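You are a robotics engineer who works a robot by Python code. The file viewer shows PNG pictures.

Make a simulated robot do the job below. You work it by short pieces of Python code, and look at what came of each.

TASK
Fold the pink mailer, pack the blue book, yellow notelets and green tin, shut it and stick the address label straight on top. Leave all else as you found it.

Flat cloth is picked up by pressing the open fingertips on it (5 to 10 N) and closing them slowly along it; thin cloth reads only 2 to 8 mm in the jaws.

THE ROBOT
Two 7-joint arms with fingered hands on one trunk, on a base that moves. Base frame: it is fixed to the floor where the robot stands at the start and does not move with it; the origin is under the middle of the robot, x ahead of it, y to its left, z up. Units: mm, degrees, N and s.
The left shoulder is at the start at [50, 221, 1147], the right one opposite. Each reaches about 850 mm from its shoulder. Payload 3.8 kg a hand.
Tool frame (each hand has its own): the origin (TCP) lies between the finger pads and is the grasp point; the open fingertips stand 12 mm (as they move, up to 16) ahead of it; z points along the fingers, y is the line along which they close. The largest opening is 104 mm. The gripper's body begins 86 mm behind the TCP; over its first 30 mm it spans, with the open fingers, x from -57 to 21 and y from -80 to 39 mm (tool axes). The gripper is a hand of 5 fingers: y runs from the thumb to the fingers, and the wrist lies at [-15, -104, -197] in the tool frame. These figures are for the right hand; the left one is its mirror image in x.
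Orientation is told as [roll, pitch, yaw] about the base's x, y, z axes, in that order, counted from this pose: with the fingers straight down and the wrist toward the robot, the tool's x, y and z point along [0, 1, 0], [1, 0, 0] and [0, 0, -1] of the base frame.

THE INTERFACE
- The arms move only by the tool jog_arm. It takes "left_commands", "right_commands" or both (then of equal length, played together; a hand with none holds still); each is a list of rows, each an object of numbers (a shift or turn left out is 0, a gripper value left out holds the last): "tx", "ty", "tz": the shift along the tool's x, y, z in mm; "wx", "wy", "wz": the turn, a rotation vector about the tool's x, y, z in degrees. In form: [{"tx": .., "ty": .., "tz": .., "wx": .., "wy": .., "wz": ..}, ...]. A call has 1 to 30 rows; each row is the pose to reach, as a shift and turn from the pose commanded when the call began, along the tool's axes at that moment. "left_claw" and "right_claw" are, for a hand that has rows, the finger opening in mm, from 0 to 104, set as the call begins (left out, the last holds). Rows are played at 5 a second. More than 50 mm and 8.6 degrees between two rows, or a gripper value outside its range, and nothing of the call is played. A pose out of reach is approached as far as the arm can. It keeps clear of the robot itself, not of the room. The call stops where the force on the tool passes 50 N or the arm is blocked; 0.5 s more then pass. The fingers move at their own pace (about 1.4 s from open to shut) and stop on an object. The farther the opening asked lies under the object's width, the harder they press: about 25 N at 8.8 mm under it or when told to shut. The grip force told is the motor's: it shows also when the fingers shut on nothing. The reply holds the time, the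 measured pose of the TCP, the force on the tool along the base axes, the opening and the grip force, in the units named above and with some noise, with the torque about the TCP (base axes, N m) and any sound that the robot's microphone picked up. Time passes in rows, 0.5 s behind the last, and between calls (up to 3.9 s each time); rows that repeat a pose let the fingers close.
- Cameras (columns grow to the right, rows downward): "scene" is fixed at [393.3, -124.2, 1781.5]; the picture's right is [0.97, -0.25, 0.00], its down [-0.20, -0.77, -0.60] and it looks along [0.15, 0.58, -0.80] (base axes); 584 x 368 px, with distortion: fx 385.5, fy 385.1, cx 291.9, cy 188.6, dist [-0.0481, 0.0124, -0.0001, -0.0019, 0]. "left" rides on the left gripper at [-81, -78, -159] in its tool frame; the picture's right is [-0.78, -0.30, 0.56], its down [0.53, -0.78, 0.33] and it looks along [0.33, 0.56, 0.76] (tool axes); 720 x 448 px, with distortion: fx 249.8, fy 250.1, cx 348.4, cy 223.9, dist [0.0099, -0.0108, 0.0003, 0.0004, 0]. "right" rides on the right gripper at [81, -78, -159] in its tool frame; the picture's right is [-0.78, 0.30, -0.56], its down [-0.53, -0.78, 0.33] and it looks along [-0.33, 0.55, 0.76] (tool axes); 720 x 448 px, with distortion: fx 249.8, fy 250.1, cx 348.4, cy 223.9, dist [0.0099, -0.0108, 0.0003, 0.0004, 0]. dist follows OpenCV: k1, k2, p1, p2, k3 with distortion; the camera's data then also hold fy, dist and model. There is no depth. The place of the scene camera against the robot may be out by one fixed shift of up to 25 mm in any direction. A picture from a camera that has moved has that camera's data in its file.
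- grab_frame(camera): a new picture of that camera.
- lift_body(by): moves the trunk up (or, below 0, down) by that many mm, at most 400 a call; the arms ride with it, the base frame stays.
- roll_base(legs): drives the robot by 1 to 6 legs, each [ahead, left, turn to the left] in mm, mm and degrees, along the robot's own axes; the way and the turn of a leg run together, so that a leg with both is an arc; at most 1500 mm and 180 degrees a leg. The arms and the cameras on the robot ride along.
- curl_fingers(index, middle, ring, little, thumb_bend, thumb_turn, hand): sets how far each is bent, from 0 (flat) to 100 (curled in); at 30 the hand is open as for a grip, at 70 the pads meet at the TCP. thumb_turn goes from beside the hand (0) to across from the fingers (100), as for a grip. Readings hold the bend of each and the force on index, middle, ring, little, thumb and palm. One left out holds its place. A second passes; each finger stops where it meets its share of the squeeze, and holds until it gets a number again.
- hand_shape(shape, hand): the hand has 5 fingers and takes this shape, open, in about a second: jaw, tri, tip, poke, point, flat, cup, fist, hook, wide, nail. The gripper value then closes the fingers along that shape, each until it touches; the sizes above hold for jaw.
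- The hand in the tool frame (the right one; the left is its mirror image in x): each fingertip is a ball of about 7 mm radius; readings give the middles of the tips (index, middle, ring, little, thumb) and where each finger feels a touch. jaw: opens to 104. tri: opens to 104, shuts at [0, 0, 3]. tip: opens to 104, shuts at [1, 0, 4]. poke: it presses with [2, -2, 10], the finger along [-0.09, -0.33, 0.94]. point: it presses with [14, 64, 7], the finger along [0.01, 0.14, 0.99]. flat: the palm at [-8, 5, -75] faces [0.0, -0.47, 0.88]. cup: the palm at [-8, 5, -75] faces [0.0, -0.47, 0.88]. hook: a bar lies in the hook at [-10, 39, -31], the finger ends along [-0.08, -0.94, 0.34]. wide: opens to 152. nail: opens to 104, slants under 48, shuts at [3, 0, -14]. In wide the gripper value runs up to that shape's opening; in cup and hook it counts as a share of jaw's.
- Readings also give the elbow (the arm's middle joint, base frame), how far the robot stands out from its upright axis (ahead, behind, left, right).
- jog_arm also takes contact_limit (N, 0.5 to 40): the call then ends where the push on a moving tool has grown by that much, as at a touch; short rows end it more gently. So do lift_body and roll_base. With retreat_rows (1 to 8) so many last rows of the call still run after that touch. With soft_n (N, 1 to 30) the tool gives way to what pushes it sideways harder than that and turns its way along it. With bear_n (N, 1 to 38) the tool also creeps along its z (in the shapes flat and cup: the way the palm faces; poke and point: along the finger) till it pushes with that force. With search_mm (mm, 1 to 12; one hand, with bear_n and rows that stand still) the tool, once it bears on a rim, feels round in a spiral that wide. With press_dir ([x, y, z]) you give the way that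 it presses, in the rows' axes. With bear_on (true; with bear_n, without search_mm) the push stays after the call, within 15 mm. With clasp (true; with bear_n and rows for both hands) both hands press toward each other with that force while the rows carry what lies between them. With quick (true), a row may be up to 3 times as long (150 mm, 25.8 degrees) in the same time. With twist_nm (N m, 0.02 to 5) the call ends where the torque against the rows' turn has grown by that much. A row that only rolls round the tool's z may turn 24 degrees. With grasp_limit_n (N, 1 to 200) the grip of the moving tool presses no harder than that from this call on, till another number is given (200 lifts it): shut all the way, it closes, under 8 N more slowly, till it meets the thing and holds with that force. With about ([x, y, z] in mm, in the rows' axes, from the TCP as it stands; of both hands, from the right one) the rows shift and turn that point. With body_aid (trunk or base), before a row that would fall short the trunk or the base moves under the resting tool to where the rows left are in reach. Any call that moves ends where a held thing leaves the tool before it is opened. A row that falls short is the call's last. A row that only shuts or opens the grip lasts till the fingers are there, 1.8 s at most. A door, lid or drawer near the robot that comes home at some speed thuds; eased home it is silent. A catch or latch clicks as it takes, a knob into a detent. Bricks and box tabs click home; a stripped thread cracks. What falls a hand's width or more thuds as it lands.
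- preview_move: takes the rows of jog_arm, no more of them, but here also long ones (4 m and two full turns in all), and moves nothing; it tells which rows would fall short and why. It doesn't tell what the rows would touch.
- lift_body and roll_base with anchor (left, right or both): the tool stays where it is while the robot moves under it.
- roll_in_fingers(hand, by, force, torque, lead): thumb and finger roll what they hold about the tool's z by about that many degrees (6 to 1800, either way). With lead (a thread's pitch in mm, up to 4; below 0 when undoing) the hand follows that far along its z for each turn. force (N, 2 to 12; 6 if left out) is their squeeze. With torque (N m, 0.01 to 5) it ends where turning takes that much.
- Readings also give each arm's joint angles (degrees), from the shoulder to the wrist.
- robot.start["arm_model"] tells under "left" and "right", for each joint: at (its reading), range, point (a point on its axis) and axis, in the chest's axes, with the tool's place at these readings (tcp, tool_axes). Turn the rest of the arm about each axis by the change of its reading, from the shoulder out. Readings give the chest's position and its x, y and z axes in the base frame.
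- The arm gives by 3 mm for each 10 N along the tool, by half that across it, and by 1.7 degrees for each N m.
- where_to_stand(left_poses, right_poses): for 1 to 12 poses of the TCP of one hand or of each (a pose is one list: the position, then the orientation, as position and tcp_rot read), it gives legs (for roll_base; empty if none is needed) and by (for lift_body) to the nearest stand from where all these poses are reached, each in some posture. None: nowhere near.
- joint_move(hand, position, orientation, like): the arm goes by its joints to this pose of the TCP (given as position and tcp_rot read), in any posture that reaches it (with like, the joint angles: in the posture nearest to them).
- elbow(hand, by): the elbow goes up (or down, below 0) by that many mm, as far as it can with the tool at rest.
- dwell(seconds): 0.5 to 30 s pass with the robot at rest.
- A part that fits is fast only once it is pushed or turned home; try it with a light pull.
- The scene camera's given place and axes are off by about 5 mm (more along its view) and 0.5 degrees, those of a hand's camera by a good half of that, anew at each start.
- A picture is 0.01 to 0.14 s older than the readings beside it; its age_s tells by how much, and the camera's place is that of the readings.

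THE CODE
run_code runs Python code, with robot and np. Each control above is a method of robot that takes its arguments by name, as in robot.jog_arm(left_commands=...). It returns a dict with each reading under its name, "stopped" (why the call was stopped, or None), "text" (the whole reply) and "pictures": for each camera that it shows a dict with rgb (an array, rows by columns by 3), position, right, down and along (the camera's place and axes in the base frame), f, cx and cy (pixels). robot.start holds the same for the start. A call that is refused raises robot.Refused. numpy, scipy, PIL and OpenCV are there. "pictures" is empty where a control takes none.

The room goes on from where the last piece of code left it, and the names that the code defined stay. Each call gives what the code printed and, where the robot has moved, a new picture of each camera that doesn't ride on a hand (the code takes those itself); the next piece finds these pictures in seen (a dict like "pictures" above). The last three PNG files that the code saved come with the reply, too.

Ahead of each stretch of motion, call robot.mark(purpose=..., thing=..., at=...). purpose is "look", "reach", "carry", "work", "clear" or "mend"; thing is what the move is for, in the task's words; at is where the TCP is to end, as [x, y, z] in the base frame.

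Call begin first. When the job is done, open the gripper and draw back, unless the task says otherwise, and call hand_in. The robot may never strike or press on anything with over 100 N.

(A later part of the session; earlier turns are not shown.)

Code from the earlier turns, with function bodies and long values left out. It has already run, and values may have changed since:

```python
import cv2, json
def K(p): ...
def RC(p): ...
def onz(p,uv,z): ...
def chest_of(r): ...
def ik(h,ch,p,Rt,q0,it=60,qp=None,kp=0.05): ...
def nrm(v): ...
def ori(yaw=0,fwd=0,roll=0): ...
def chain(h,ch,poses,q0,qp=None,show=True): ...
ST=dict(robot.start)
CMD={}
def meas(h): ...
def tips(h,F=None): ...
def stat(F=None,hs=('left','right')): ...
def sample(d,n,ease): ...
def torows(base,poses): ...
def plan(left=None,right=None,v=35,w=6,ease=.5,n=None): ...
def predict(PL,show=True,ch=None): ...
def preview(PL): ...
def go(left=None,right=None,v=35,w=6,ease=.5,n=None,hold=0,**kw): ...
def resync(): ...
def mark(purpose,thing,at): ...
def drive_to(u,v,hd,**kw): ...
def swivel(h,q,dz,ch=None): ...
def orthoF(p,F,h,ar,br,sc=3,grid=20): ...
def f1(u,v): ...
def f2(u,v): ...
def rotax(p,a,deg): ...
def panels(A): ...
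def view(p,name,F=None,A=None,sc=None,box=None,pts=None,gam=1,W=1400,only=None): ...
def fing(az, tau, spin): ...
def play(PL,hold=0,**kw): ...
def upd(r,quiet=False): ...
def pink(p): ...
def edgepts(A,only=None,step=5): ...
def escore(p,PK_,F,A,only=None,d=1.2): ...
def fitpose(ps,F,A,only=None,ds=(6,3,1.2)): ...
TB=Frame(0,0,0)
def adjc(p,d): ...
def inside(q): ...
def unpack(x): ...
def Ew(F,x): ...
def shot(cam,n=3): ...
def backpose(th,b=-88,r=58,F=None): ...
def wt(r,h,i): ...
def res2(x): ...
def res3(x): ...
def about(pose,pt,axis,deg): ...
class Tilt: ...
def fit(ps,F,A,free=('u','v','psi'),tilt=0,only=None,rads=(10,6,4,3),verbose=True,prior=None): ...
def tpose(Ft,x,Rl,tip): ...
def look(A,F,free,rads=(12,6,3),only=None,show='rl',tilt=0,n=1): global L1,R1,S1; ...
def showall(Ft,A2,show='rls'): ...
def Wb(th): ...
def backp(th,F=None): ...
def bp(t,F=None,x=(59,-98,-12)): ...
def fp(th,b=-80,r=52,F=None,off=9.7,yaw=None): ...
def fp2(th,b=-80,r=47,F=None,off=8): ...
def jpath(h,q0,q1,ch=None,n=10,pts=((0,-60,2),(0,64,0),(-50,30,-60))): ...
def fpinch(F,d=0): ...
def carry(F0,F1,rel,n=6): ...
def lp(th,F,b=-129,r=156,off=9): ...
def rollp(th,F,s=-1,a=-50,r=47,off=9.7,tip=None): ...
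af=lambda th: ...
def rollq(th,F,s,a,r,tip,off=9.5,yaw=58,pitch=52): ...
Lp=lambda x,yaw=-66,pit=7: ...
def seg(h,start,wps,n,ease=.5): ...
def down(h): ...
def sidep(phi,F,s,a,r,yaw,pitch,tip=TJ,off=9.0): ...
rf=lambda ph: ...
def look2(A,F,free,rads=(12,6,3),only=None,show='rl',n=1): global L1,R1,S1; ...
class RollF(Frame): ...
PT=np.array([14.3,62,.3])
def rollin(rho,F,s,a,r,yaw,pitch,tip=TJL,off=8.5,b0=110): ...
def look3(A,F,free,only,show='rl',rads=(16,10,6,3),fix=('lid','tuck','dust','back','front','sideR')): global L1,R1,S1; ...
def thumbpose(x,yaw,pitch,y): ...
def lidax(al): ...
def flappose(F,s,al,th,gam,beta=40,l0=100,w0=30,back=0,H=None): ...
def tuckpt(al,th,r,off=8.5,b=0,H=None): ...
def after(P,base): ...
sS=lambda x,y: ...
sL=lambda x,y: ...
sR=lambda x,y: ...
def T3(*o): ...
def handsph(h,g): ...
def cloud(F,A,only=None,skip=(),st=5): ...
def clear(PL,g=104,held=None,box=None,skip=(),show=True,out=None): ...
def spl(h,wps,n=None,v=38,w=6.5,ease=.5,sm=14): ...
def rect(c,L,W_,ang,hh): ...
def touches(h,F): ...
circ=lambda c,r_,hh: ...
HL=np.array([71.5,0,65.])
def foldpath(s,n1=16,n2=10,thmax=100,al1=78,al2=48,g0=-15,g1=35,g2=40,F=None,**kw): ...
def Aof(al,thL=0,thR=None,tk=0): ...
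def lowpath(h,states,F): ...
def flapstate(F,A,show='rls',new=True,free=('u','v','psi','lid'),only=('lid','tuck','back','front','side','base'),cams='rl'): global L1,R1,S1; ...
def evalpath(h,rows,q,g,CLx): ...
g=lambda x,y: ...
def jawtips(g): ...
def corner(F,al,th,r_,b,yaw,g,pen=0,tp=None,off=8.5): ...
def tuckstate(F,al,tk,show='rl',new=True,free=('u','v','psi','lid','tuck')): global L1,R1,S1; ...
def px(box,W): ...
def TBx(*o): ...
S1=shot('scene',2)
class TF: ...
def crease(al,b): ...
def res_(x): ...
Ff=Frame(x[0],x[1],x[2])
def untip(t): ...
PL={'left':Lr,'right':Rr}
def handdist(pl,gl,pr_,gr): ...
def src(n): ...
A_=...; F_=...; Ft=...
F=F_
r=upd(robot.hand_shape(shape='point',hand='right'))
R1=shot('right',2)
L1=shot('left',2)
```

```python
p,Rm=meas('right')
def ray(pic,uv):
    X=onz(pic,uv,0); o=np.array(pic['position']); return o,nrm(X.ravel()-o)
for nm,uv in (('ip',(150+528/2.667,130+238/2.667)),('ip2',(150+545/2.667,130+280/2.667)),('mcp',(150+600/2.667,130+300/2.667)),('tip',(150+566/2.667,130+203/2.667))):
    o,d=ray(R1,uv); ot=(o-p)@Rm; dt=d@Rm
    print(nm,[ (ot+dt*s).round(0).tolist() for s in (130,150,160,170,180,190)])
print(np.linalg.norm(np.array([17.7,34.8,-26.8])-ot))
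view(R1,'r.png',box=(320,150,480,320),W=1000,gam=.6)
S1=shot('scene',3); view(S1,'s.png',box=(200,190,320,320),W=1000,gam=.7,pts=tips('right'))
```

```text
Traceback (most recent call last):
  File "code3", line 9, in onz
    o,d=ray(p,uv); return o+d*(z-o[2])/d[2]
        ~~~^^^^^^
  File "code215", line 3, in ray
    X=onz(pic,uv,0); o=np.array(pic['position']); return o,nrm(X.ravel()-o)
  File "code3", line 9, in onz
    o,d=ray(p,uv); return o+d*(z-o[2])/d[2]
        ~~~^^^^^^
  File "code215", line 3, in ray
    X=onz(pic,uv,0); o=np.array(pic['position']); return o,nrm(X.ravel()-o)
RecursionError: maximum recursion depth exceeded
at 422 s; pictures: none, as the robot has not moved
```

```python
def ray(p,uv):
    n=cv2.undistortPoints(np.array(uv,float).reshape(-1,1,2),K(p),np.array(p['dist'],float)).reshape(2)
    d=RC(p).T@np.array([n[0],n[1],1]); return np.array(p['position'],float),d/np.linalg.norm(d)
print(callable(K))
p,Rm=meas('right')
for nm,uv in (('ip',(150+528/2.667,130+238/2.667)),('ip2',(150+545/2.667,130+280/2.667)),('mcp',(150+600/2.667,130+300/2.667)),('tip',(150+566/2.667,130+203/2.667))):
    o,d=ray(R1,uv); ot=(o-p)@Rm; dt=d@Rm
    print(nm,[ (ot+dt*s).round(0).tolist() for s in (130,150,160,170,180,190)])
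print(np.linalg.norm(np.array([17.7,34.8,-26.8])-ot))
view(R1,'r.png',box=(320,150,480,320),W=1000,gam=.6)
S1=shot('scene',3); view(S1,'s.png',box=(200,190,320,320),W=1000,gam=.7,pts=tips('right'))
```

```text
True
ip [[40.0, -7.0, -61.0], [33.0, 4.0, -46.0], [30.0, 10.0, -39.0], [27.0, 15.0, -31.0], [23.0, 21.0, -23.0], [20.0, 27.0, -16.0]]
ip2 [[33.0, -13.0, -61.0], [25.0, -2.0, -45.0], [22.0, 3.0, -38.0], [18.0, 8.0, -30.0], [14.0, 14.0, -22.0], [10.0, 19.0, -15.0]]
mcp [[23.0, -13.0, -66.0], [14.0, -3.0, -52.0], [9.0, 3.0, -44.0], [5.0, 8.0, -37.0], [0.0, 13.0, -30.0], [-4.0, 18.0, -23.0]]
tip [[38.0, 0.0, -68.0], [31.0, 12.0, -54.0], [28.0, 19.0, -47.0], [24.0, 25.0, -40.0], [21.0, 31.0, -33.0], [17.0, 37.0, -26.0]]
187.5354846132606
at 422 s; pictures: r.png, s.png
```

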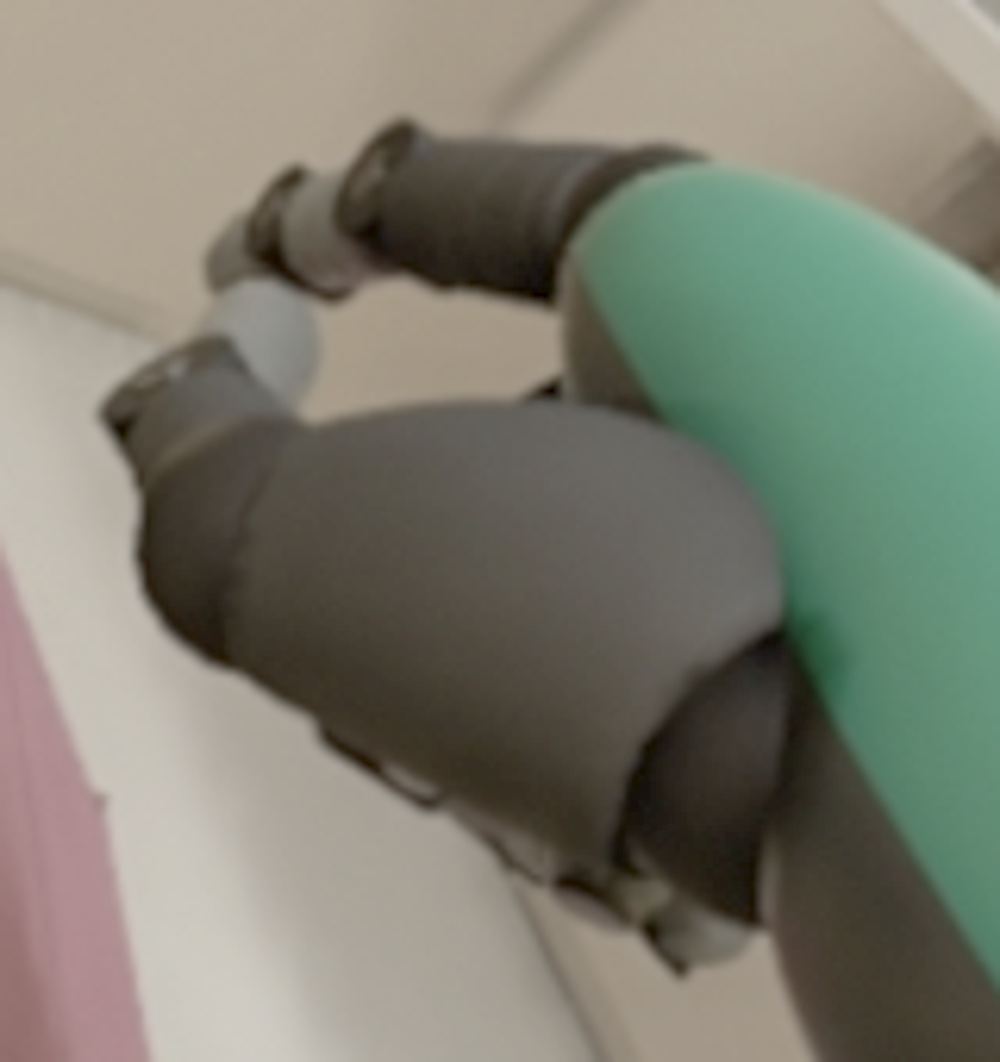

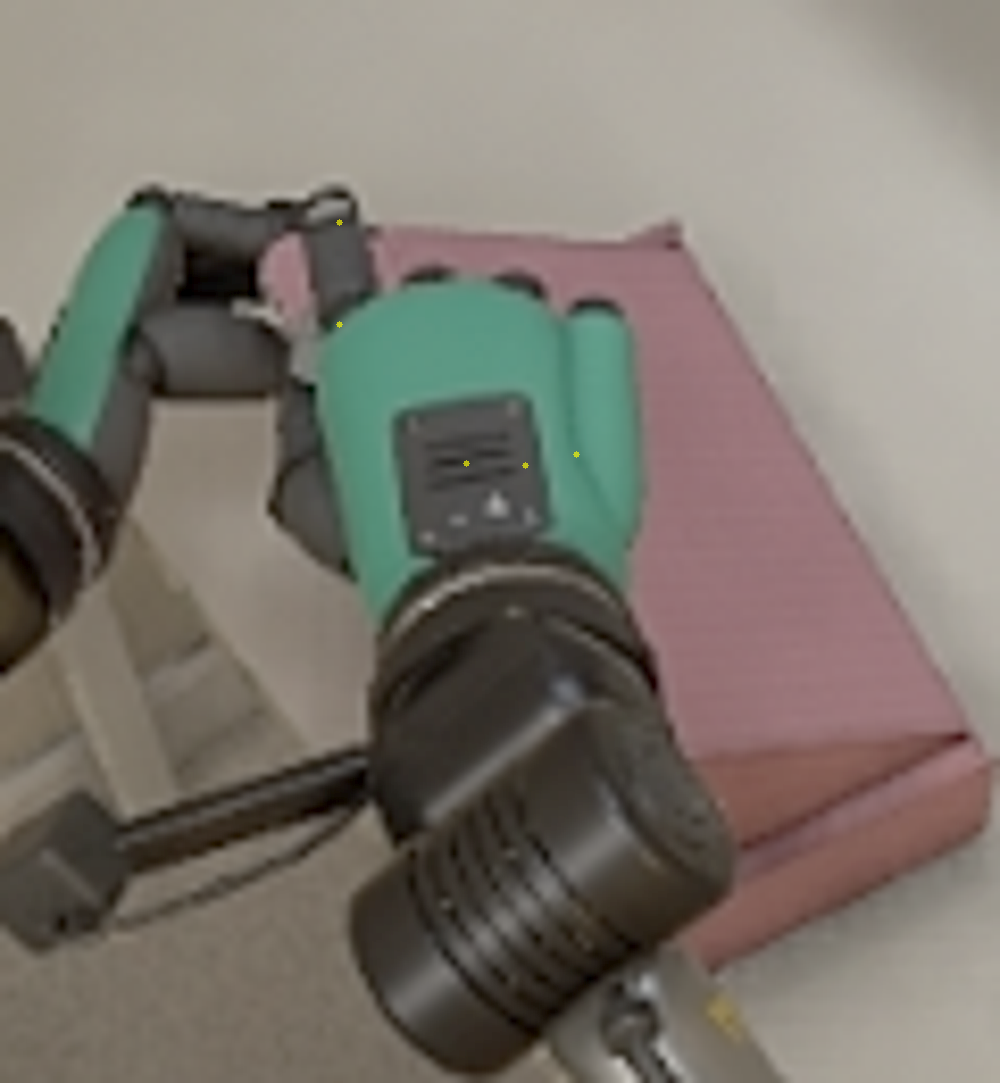

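```python
_hs=handsph
def handsph(h,g):
    if g!='pt': return _hs(h,g)
    S=[(14.5,64,-.5,7),(14,62,-20,8),(12,56,-44,9.5),(9,46,-58,10),(7,33,-74,13)]
    for x,dz in ((-11,0),(-27,-4),(-42,-14)): S+=[(x,14,-24+dz,10),(x,-6,-35+dz*.7,9),(x,25,-46+dz*.7,10),(x,35+dz*.5,-70+dz*.5,13)]
    S+=[(17.7,34.8,-26.8,8),(18,14,-21,9.5),(16,-12,-32,12),(8,-25,-60,18),(0,-35,-85,22)]
    S+=[(-3,5,-100,26),(-32,5,-100,26),(-15,-25,-125,32),(-15,-60,-155,36),(-15,-104,-197,45),(81,-78,-159,28),(45,-85,-175,15)]
    S=np.array(S,float)
    if h=='left': S[:,0]*=-1
    return S
pl=meas('left'); print('left cam',F.inv(pl[0]+pl[1]@np.array([-81,-78,-159.])).round(),'wrist',F.inv(pl[0]+pl[1]@np.array([15,-104,-197.])).round())
PT2=np.array([14.5,64,-.5])
CLs={th:cloud(F,Aof(39,86,tk=th),only=('lid','tuck','front')) for th in (0,15,30)}
SP=handsph('right','pt')
ch=chest_of(ST)
for b in (0,20,40):
  for yaw in (20,30,40,50):
    for pit in (10,20,30):
        cm=1e9; hd=1e9
        for th in (0,15,30):
            ps=F.pose(tuckpt(39,th,47,b=b),ori(yaw,pit),PT2); X=ps[0]+SP[:,:3]@ps[1].T
            d=CLs[th][0].query(X)[0]-SP[:,3]-1.5; cm=min(cm,d[2:].min()); hd=min(hd,handdist(pl,0,ps,'pt'))
        q,e,pp=ik('right',ch,ps[0],ps[1],np.array(ST['right_joint angles']),40)
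        print(b,yaw,pit,'box %.0f hand %.0f'%(cm,hd),q.round().astype(int),'err %.1f'%max(e),TB.inv(pp[3]).round())
```

```text
left cam [-157.   47.  247.] wrist [-228.   22.  172.]
0 20 10 box 19 hand 30 [  81   23  -85  131   30 -115  101] err 0.0 [  -7. -744.  288.]
0 20 20 box 16 hand 22 [  39   14  -67  132  -23 -115   64] err 0.0 [-123. -738.  126.]
0 20 30 box 15 hand 18 [  48   20  -80  131  -27 -114   76] err 0.0 [ -92. -756.  152.]
0 30 10 box 12 hand 42 [  61   27  -70  136   15 -111   76] err 0.0 [ -45. -778.  209.]
0 30 20 box 7 hand 39 [  54   28  -74  138   -4 -108   74] err 0.0 [ -66. -789.  183.]
0 30 30 box 4 hand 35 [  45   29  -78  138  -23 -101   72] err 0.0 [ -94. -804.  158.]
0 40 10 box 8 hand 54 [ 61  35 -68 139  21 -99  70] err 0.0 [ -47. -819.  222.]
0 40 20 box -1 hand 54 [ 53  37 -71 142   2 -94  69] err 0.0 [ -70. -836.  197.]
0 40 30 box -7 hand 55 [ 43  39 -73 142 -17 -87  69] err 0.0 [-101. -854.  172.]
0 50 10 box 4 hand 57 [ 61  43 -65 140  28 -87  61] err 0.0 [ -53. -858.  238.]
0 50 20 box -5 hand 57 [ 52  46 -67 144  10 -79  63] err 0.0 [ -78. -879.  216.]
0 50 30 box -7 hand 57 [ 40  48 -66 144  -9 -70  64] err 0.8 [-112. -897.  192.]
20 20 10 box 19 hand 16 [  79   19  -84  127   28 -115   99] err 0.0 [ -11. -727.  279.]
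20 20 20 box 16 hand 8 [  42   11  -68  128  -21 -115   65] err 0.0 [-116. -721.  133.]
20 20 30 box 15 hand 3 [  49   16  -80  127  -26 -113   76] err 0.0 [ -90. -737.  153.]
20 30 10 box 12 hand 28 [  61   23  -70  132   15 -111   76] err 0.0 [ -43. -759.  209.]
20 30 20 box 7 hand 24 [  55   24  -74  134   -4 -107   74] err 0.0 [ -64. -770.  183.]
20 30 30 box 4 hand 21 [  47   25  -78  134  -22 -101   72] err 0.0 [ -90. -784.  157.]
20 40 10 box 8 hand 37 [  62   31  -68  136   21 -100   69] err 0.0 [ -42. -799.  220.]
20 40 20 box -1 hand 40 [ 54  33 -71 139   2 -95  69] err 0.0 [ -65. -815.  194.]
20 40 30 box -7 hand 40 [ 45  35 -74 139 -17 -88  69] err 0.0 [ -94. -832.  168.]
20 50 10 box 4 hand 40 [ 62  39 -66 137  28 -88  61] err 0.0 [ -46. -837.  234.]
20 50 20 box -5 hand 40 [ 54  42 -68 140  10 -81  62] err 0.0 [ -70. -857.  210.]
20 50 30 box -7 hand 40 [ 43  44 -68 141  -9 -72  64] err 0.0 [-101. -876.  187.]
40 20 10 box 19 hand -3 [  77   16  -82  123   26 -115   96] err 0.0 [ -16. -710.  269.]
40 20 20 box 16 hand -2 [  43    8  -68  124  -21 -114   65] err 0.0 [-115. -704.  135.]
40 20 30 box 15 hand -13 [  50   13  -80  123  -25 -113   76] err 0.0 [ -89. -720.  156.]
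40 30 10 box 12 hand 9 [  62   20  -71  128   15 -110   76] err 0.0 [ -42. -741.  210.]
40 30 20 box 7 hand 12 [  56   21  -75  130   -3 -107   74] err 0.0 [ -62. -751.  184.]
40 30 30 box 4 hand 8 [  49   22  -78  130  -22 -101   72] err 0.0 [ -87. -765.  157.]
40 40 10 box 8 hand 21 [  63   27  -69  132   20 -100   69] err 0.0 [ -39. -779.  219.]
40 40 20 box -1 hand 25 [ 55  29 -72 135   2 -95  69] err 0.0 [ -60. -795.  192.]
40 40 30 box -7 hand 25 [ 47  31 -74 135 -16 -88  68] err 0.0 [ -89. -811.  165.]
40 50 10 box 4 hand 25 [ 63  35 -67 133  27 -88  61] err 0.0 [ -40. -816.  231.]
40 50 20 box -5 hand 25 [ 55  38 -69 137  10 -82  62] err 0.0 [ -63. -836.  206.]
40 50 30 box -8 hand 25 [ 45  40 -69 138  -9 -73  64] err 0.0 [ -93. -854.  180.]
at 422 s; pictures: none, as the robot has not moved
```

```python
O1=ori(32,18); bT=15
pre=F.pose(tuckpt(39,0,48,b=bT)+[1,0,9],O1,PT2)
mid=F.pose(tuckpt(39,0,48,b=bT+8)+[0,0,38],ori(42,19),PT2)
PL={'right':spl('right',[mid,pre],ease=.6)}
fut=[('th30',F.pose(tuckpt(39,30,44,b=bT),O1,PT2)),('th60',F.pose(tuckpt(37,60,44,b=bT-5),ori(30,24),PT2)),('th100',F.pose(tuckpt(26,100,40,b=bT-10),ori(28,34),PT2))]
out=predict(PL); clear(PL,'pt',box=CLs[0],out=out); print([handdist(pl,0,p_,'pt') for p_ in PL['right']]); print(preview(PL))
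chain('right',ch,fut,out['right'][0][-1]);
```

```text
pred right 8 rows; err 0.0 q [  63   28  -71  136   10 -107   75] elb [ -39. -781.  220.] elb v -892.0 -781.0 wr v max -493.0 wr [-153. -493.  332.]
right {'tuck': (8, 7, 0)} maxdq 10.0
[np.float64(50.0), np.float64(47.0), np.float64(44.0), np.float64(42.0), np.float64(40.0), np.float64(40.0), np.float64(44.0), np.float64(42.0)]
preview: ['every row is in reach']
True
th30       [  61   28  -76  136    5 -105   78] err 0/0 elb [ -47. -785.  209.] wr [-164. -491.  302.]
th60       [  58   29  -86  134   -9 -104   83] err 0/0 elb [ -57. -791.  196.] wr [-185. -492.  249.]
th100      [ 54  30 -97 126 -28 -98  93] err 0/0 elb [ -71. -801.  181.] wr [-194. -496.  158.]
at 422 s; pictures: scene
```

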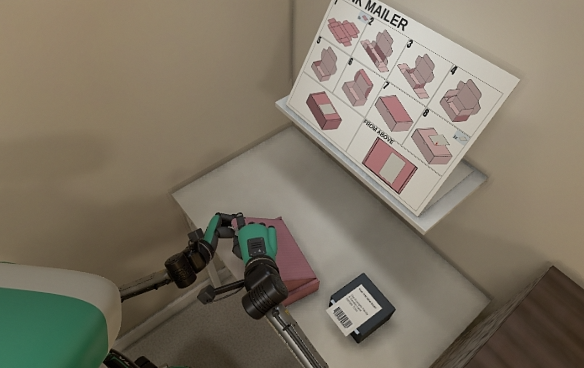

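```python
mark('reach','tuck flap of the pink mailer',pre[0])
r=play(PL)
def tk_rel(F,al,h='right',th=0):
    l,n=lidax(al); t=np.radians(th); d=l*np.cos(t)-n*np.sin(t); m=n*np.cos(t)+l*np.sin(t)
    x=tips(h,F)[0]-(HL+137*l); print('tip r %.1f off %.1f b %.1f'%(x@d,x@m,x[1]))
stat(F); tk_rel(F,39)
R1=shot('right',2); L1=shot('left',2)
view(R1,'r.png',F,Aof(39,86,tk=0),box=(150,100,600,448),W=1200,gam=.8,pts=tips('right'))
view(L1,'l.png',F,Aof(39,86,tk=0),W=1400,gam=.8,pts=tips('right'))
```

```text
right off 1.9 mm 0.5 deg, force 0.8
t 423.8 base [64.2, -1.7, 41.4] chest [70.4, 6.3, 1151.5]
left tcp [-27.5 100.8 111.6] rpy [-70.5   4.6  84.1] F [-1.5  1.2  2.9] gap 0.1 jaw ff [9.8, 3.8, 0.2, 0.1, 12.9, 0.0]
   idx [-21.5 103.8 116.9] thumb [-26.   92.8 112.2] q [ 12  21 -35 119 -32 -58 134] elbT [-408. -220.   91.]
right tcp [-109.   -28.1  175.6] rpy [ -0.4 -18.   32.4] F [ 0.6 -0.4  0.2] gap 96.1 point ff [0.0, 0.1, 0.0, 0.0, 0.0, 0.0]
   idx [-66.3  14.8 194.8] thumb [-100.5   -0.9  211. ] q [  63   28  -71  136   10 -107   74] elbT [ -39. -780.  222.]
tip r 51.8 off 14.2 b 14.8
at 424 s; pictures: scene, r.png, l.png
```

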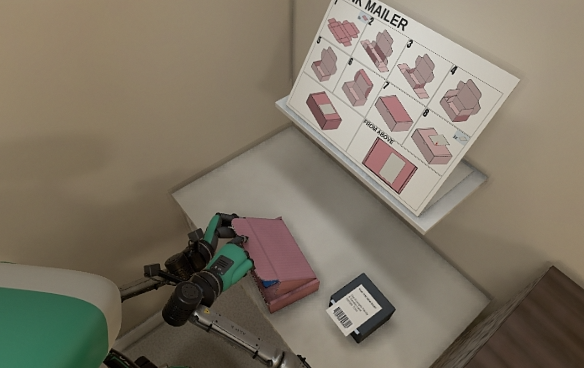

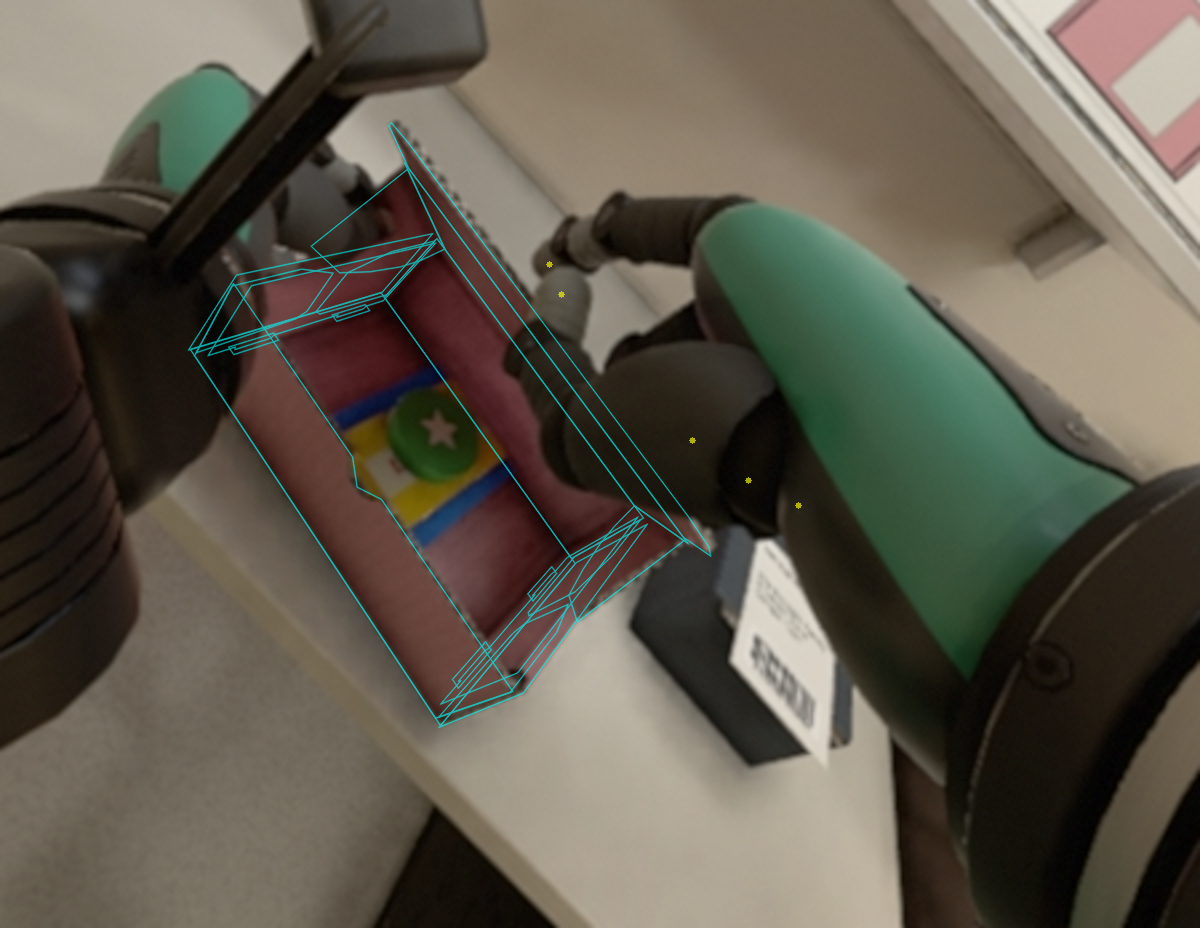

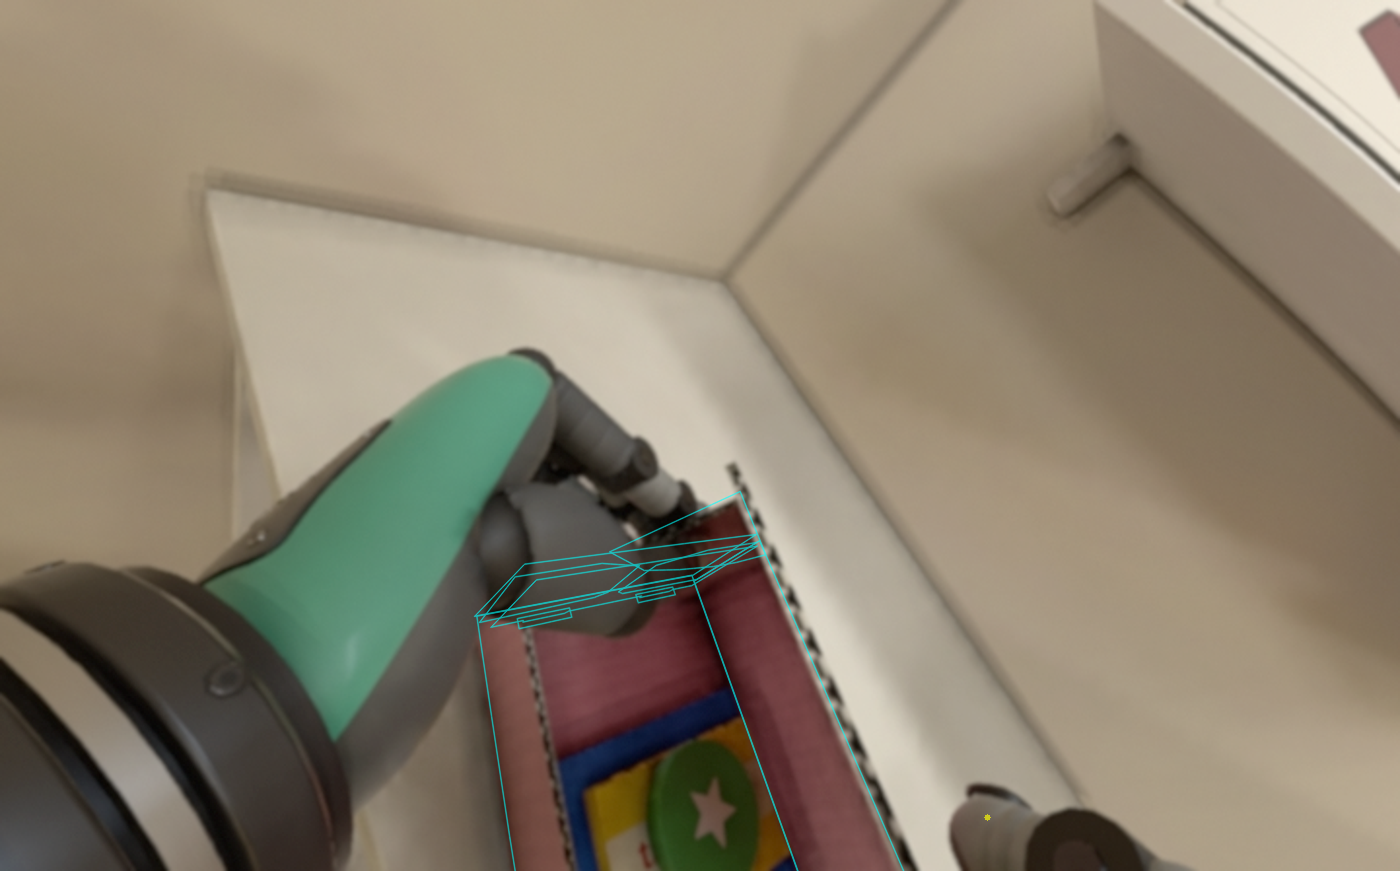

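```python
def arcp(al,th,r_,b=bT,O=O1,off=8.5,d=(0,0,0)): return F.pose(tuckpt(al,th,r_,off=off,b=b)+np.array(d,float),O,PT2)
ps=[arcp(39,0,48.5,d=(0.5,0,2))]+[arcp(39,th,48-0.122*th-0.06*th) for th in (0,5,10,15,19)]
mark('work','tuck flap of the pink mailer',ps[-1][0])
r=play({'right':ps})
F_,A_=tuckstate(F,38.5,14,show='rl'); tk_rel(F_,180-A_['back']-A_['lid'],th=A_['tuck'])
```

```text
right off 2.8 mm 0.9 deg, force 3.8
{'u': 105.2, 'v': -415.2, 'psi': -11.3, 'lid': 53.3, 'tuck': 13.7} n [166, 171, 308] med 0.76
alpha 38.1
t 425.5 base [64.3, -1.7, 41.4] chest [70.7, 6.3, 1151.5]
left tcp [-28.  100.9 109.4] rpy [-70.3   4.7  84.1] F [-0.6  0.6  0.9] gap 0.1 jaw ff [9.4, 3.4, 0.2, 0.3, 13.0, 0.0]
   idx [-22.  103.9 114.6] thumb [-26.6  92.8 109.5] q [ 12  21 -35 119 -32 -58 135] elbT [-408. -220.   96.]
right tcp [-115.8  -29.4  156. ] rpy [ -0.3 -18.8  32.4] F [-0.  -0.2  3.8] gap 0.2 point ff [3.7, 0.1, 0.0, 0.0, 0.0, 0.0]
   idx [-70.5  16.  177.8] thumb [-107.8   -2.5  191.7] q [  61   28  -75  136    5 -105   76] elbT [ -47. -786.  210.]
tcp [-115.8  -29.4  156. ]
[-73.8  14.9 173.8] [ 0.8 -4.5  2.7] 3.7
tcp [-28.  100.9 109.4]
[-22.6  99.5 113.5] [ 1.4 -4.3  0.4] 9.4
[-29.1  99.3  98.4] [-0.2 -6.3  0.7] 3.4
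[-54.3 105.9  67.1] [6.9 4.  1.7] 0.3
[-26.7  96.2 108.8] [ 0.5  3.4 -0.3] 13.0
tip r 42.8 off 11.5 b 16.0
at 425 s; pictures: scene, r.png, l.png
```

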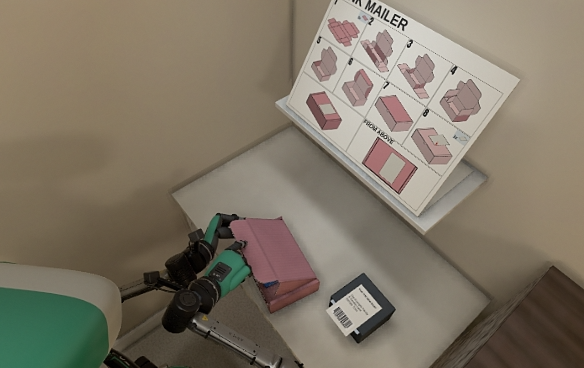

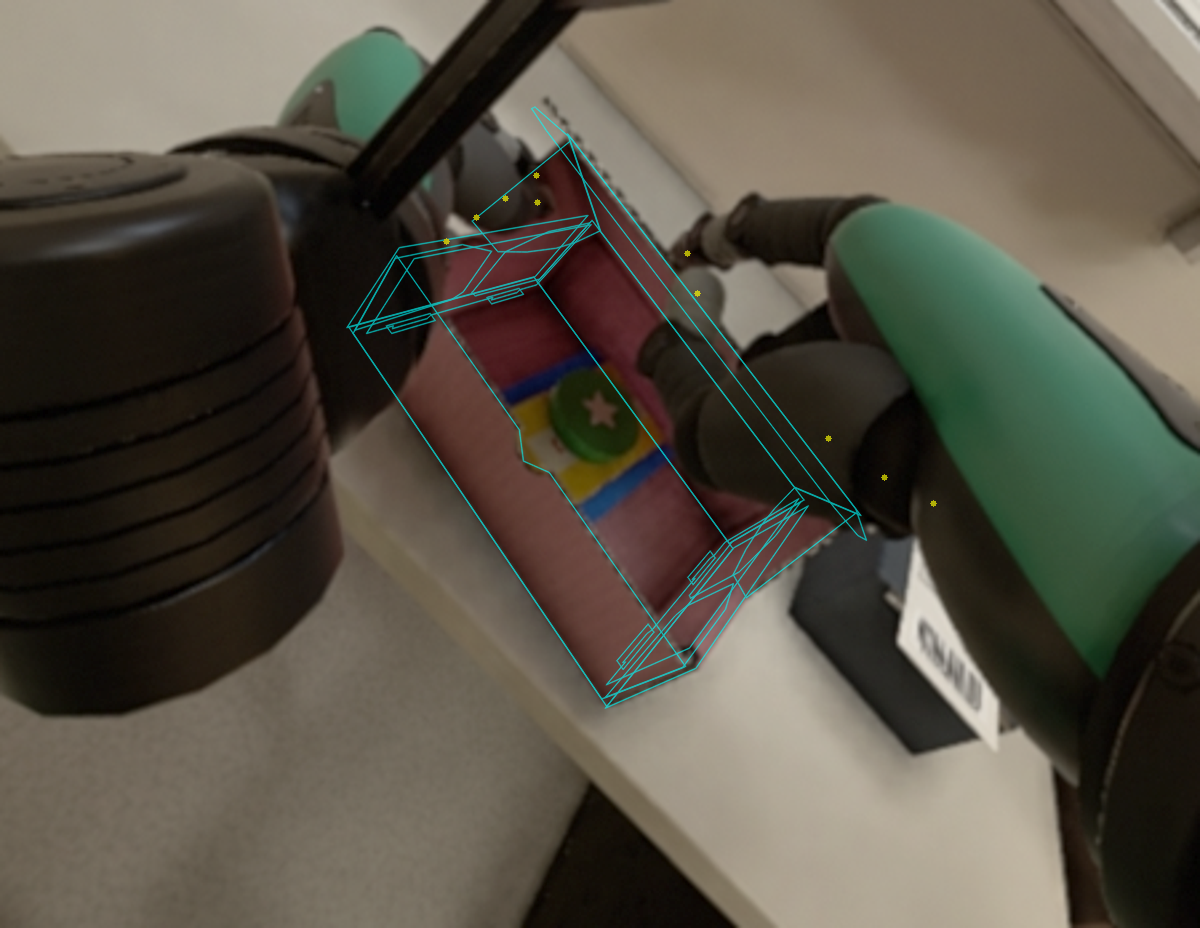

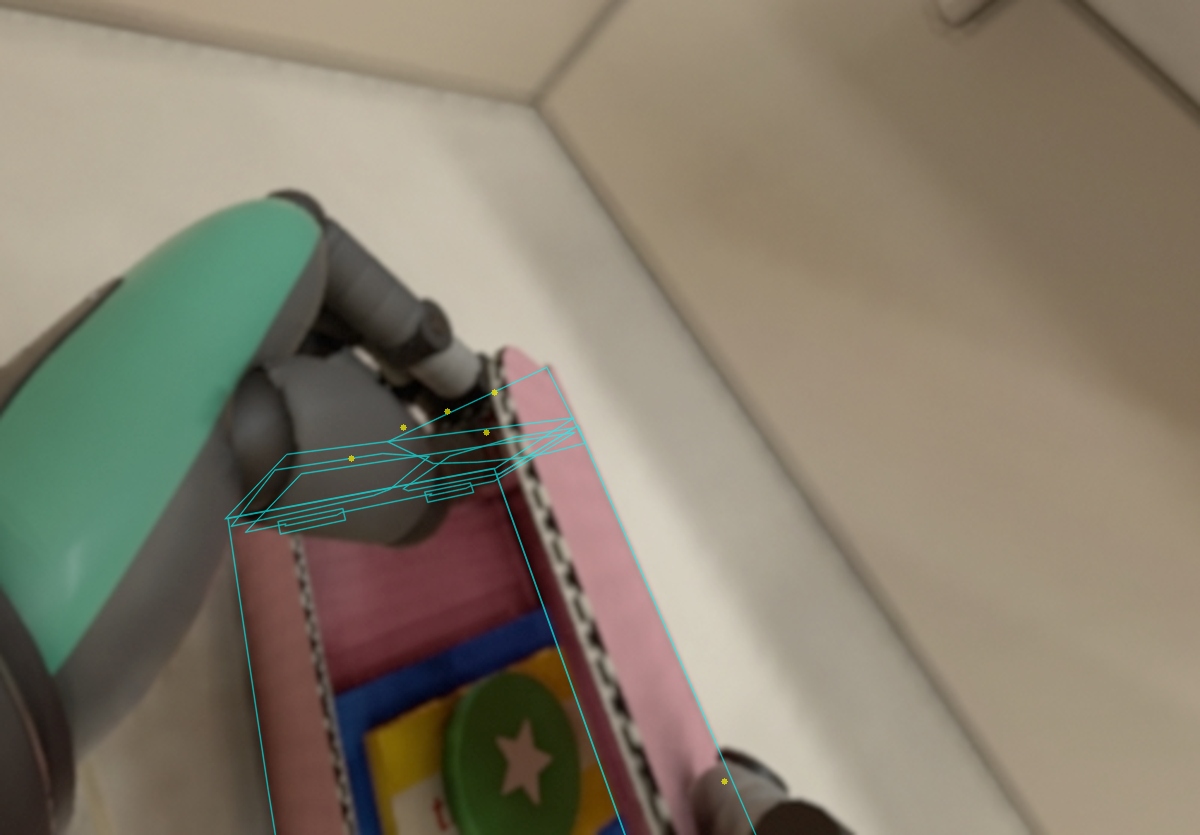

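```python
c0=CMD['right']
ps=[(c0[0]+F.R@np.array([da,0,dh]),c0[1]) for da,dh in ((-1.7,-5),(-3.3,-10),(-4.6,-15),(-5.5,-20))]
mark('work','tuck flap of the pink mailer',ps[-1][0])
r=play({'right':ps})
F_,A_=tuckstate(F,37,24,show='rl'); tk_rel(F_,180-A_['back']-A_['lid'],th=A_['tuck'])
```

```text
right off 5.7 mm 1.5 deg, force 8.7
{'u': 106.2, 'v': -415.8, 'psi': -11.9, 'lid': 53.7, 'tuck': 31.3} n [203, 145, 308] med 1.00
alpha 37.7
t 426.6 base [64.2, -1.7, 41.4] chest [70.7, 6.3, 1151.5]
left tcp [-30.2 101.3 109.6] rpy [-70.4   4.6  84.7] F [ 0.1 -0.4  1. ] gap 0.1 jaw ff [7.8, 3.1, 0.0, 2.4, 14.8, 0.0]
   idx [-24.2 103.6 114.7] thumb [-28.9  92.7 108.2] q [ 12  21 -35 119 -32 -58 135] elbT [-407. -221.   92.]
right tcp [-122.5  -28.1  139.1] rpy [  0.1 -19.4  33. ] F [-0.8 -0.2  8.7] gap 0.2 point ff [8.1, 0.1, 0.1, 0.1, 0.0, 0.0]
   idx [-80.5  15.8 160.1] thumb [-114.9   -1.6  175.2] q [  60   29  -78  136    2 -104   78] elbT [ -51. -787.  204.]
tcp [-122.5  -28.1  139.1]
[-80.8  16.3 155.8] [ 0.6 -1.4  4. ] 8.1
tcp [-30.2 101.3 109.6]
[-23.7  98.9 114.9] [-0.2 -4.6  0.9] 7.8
[-32.3  99.4  98.7] [-0.1 -5.5  0.2] 3.1
[-56.2 106.1  68.4] [6.6 3.1 1. ] 2.4
[-29.   96.2 109.2] [-1.1  3.3 -0.8] 14.8
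tip r 44.5 off 6.4 b 15.8
at 427 s; pictures: scene, r.png, l.png
```

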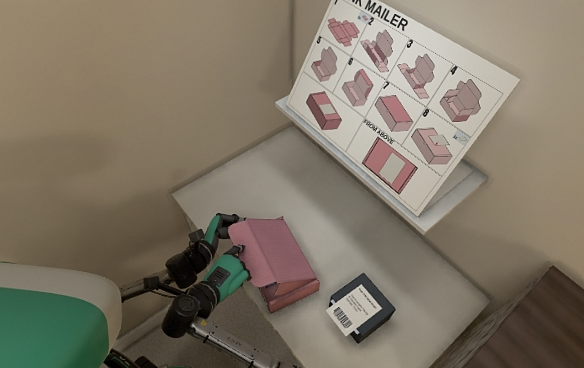

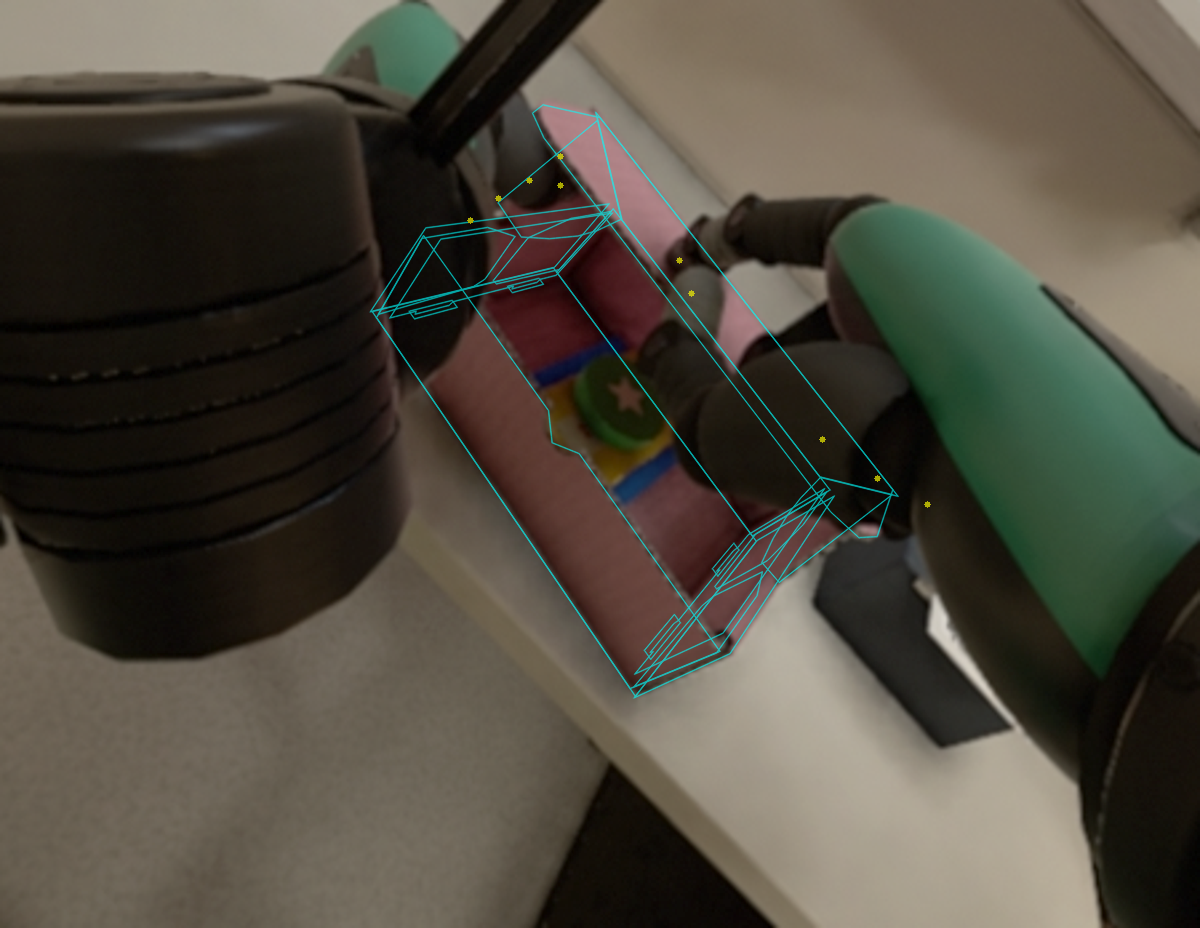

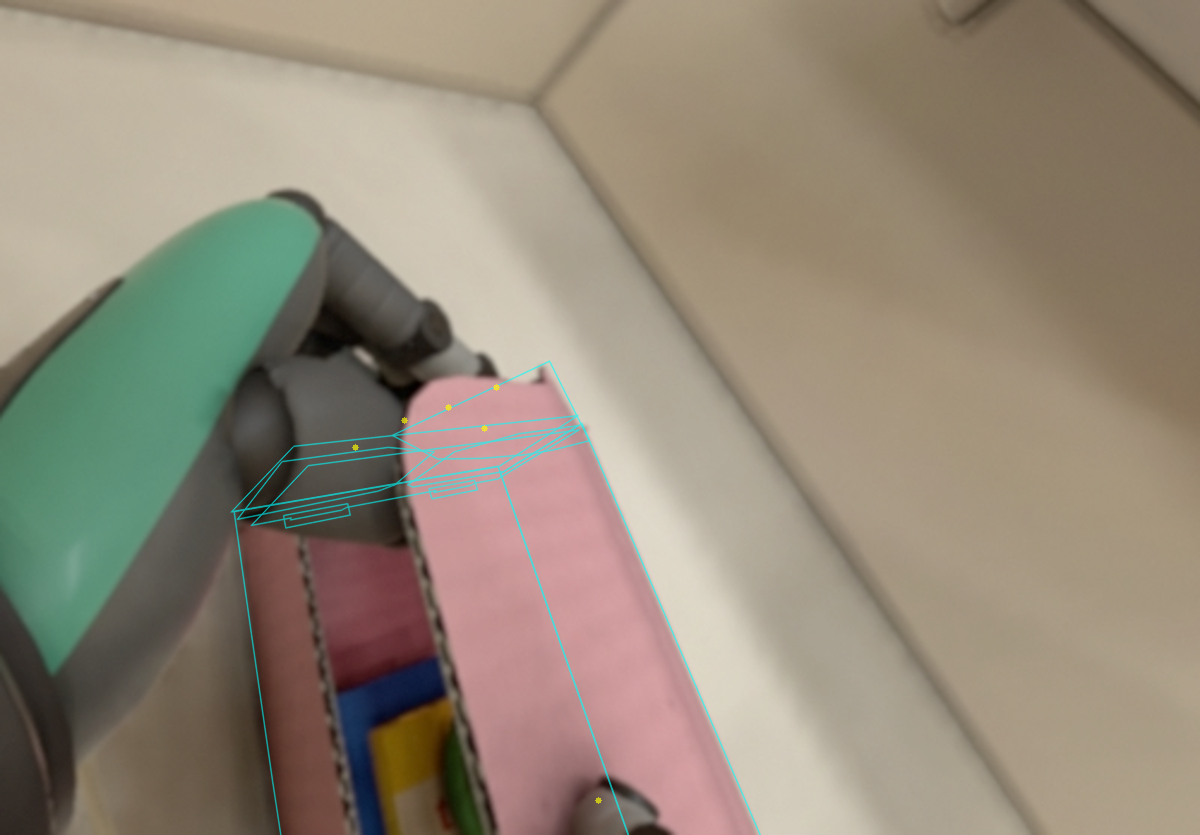

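```python
F=F_; pl=meas('left'); SL=handsph('left',0); XL=pl[0]+SL[:,:3]@pl[1].T
print(np.c_[F.inv(XL),SL[:,3]].round()[18:27])
for th in (30,40,45,50,55,60):
    c=cloud(F,Aof(37.5,86,tk=th),only=('tuck',),st=3); d=c[0].query(XL)[0]-SL[:,3]-1.5; print(th,d.min().round(1),d.argmin(),handdist(pl,0,F.pose(tuckpt(37.5,th,43,b=16),O1,PT2),'pt'))
view(R1,'r.png',box=(200,90,380,230),W=1100,gam=.6,pts=XL[18:24])
```

```text
[[ -29.   94.  109.    8.]
 [ -52.   87.  118.   10.]
 [ -80.   75.  129.   15.]
 [-113.   76.  141.   22.]
 [-124.  118.  140.   26.]
 [-134.  116.  113.   26.]
 [-155.   90.  139.   32.]
 [-186.   59.  152.   36.]
 [-229.   20.  170.   45.]]
30 1.0 21 32.0
40 -3.7 21 29.0
45 -3.8 21 28.0
50 -7.0 20 28.0
55 -11.2 20 28.0
60 -15.2 20 26.0
at 427 s; pictures: r.png
```

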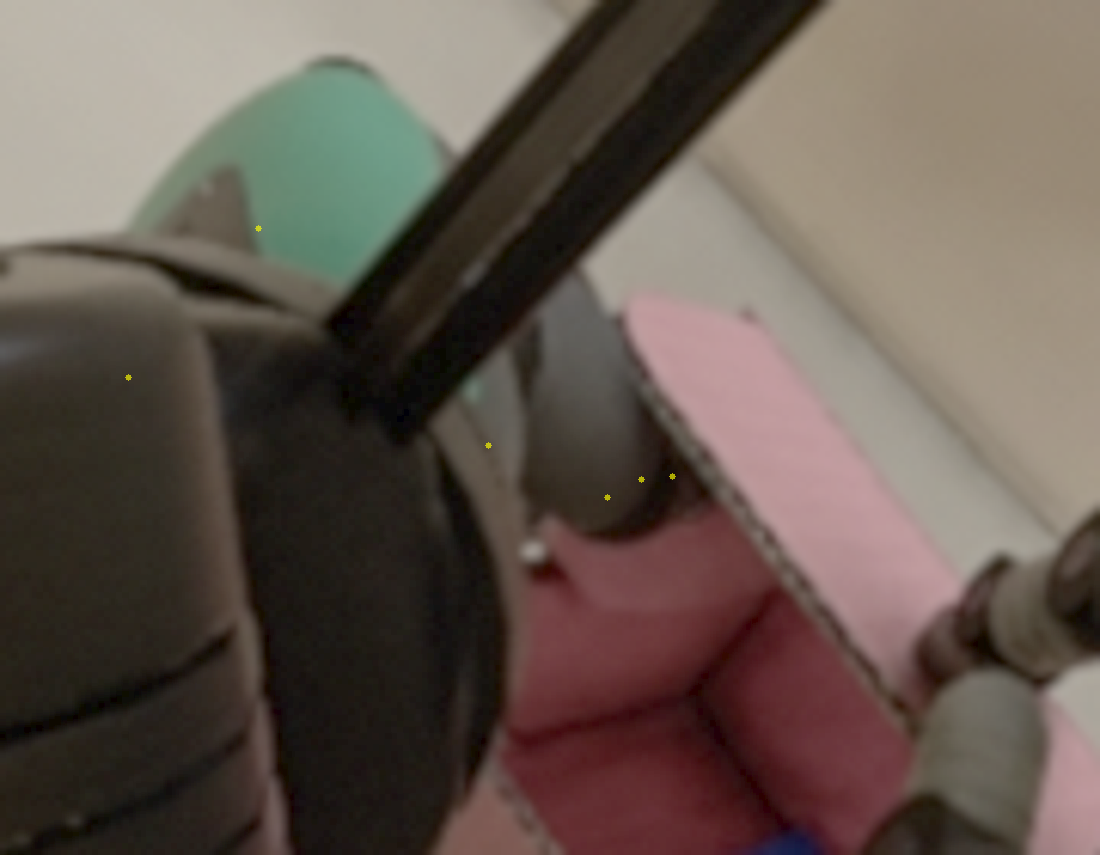

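```python
for h in ('left','right'):
    p,Rm=meas(h); Fv=np.array(ST[h+'_force'])@F.R; Tq=np.array(ST[h+'_wrist_torque'])@F.R*1000; x=F.inv(p)
    print(h,'F',Fv.round(1),'T',Tq.round(),'about hinge',(Tq+np.cross(x-HL,Fv)).round())
L1=shot('left',3); S1=shot('scene',4)
view(L1,'l.png',box=(270,200,420,360),W=1000,gam=.6)
view(S1,'s.png',box=(195,195,335,325),W=1100,gam=.7)
view(R1,'r.png',box=(300,250,460,380),W=1100,gam=.6)
```

```text
left F [ 0.1 -0.4  1. ] T [ 108. -116.   10.] about hinge [229.  -9.  43.]
right F [-0.8 -0.2  8.7] T [ 371. -367.   10.] about hinge [ 144. 1264.   35.]
at 427 s; pictures: l.png, s.png, r.png
```

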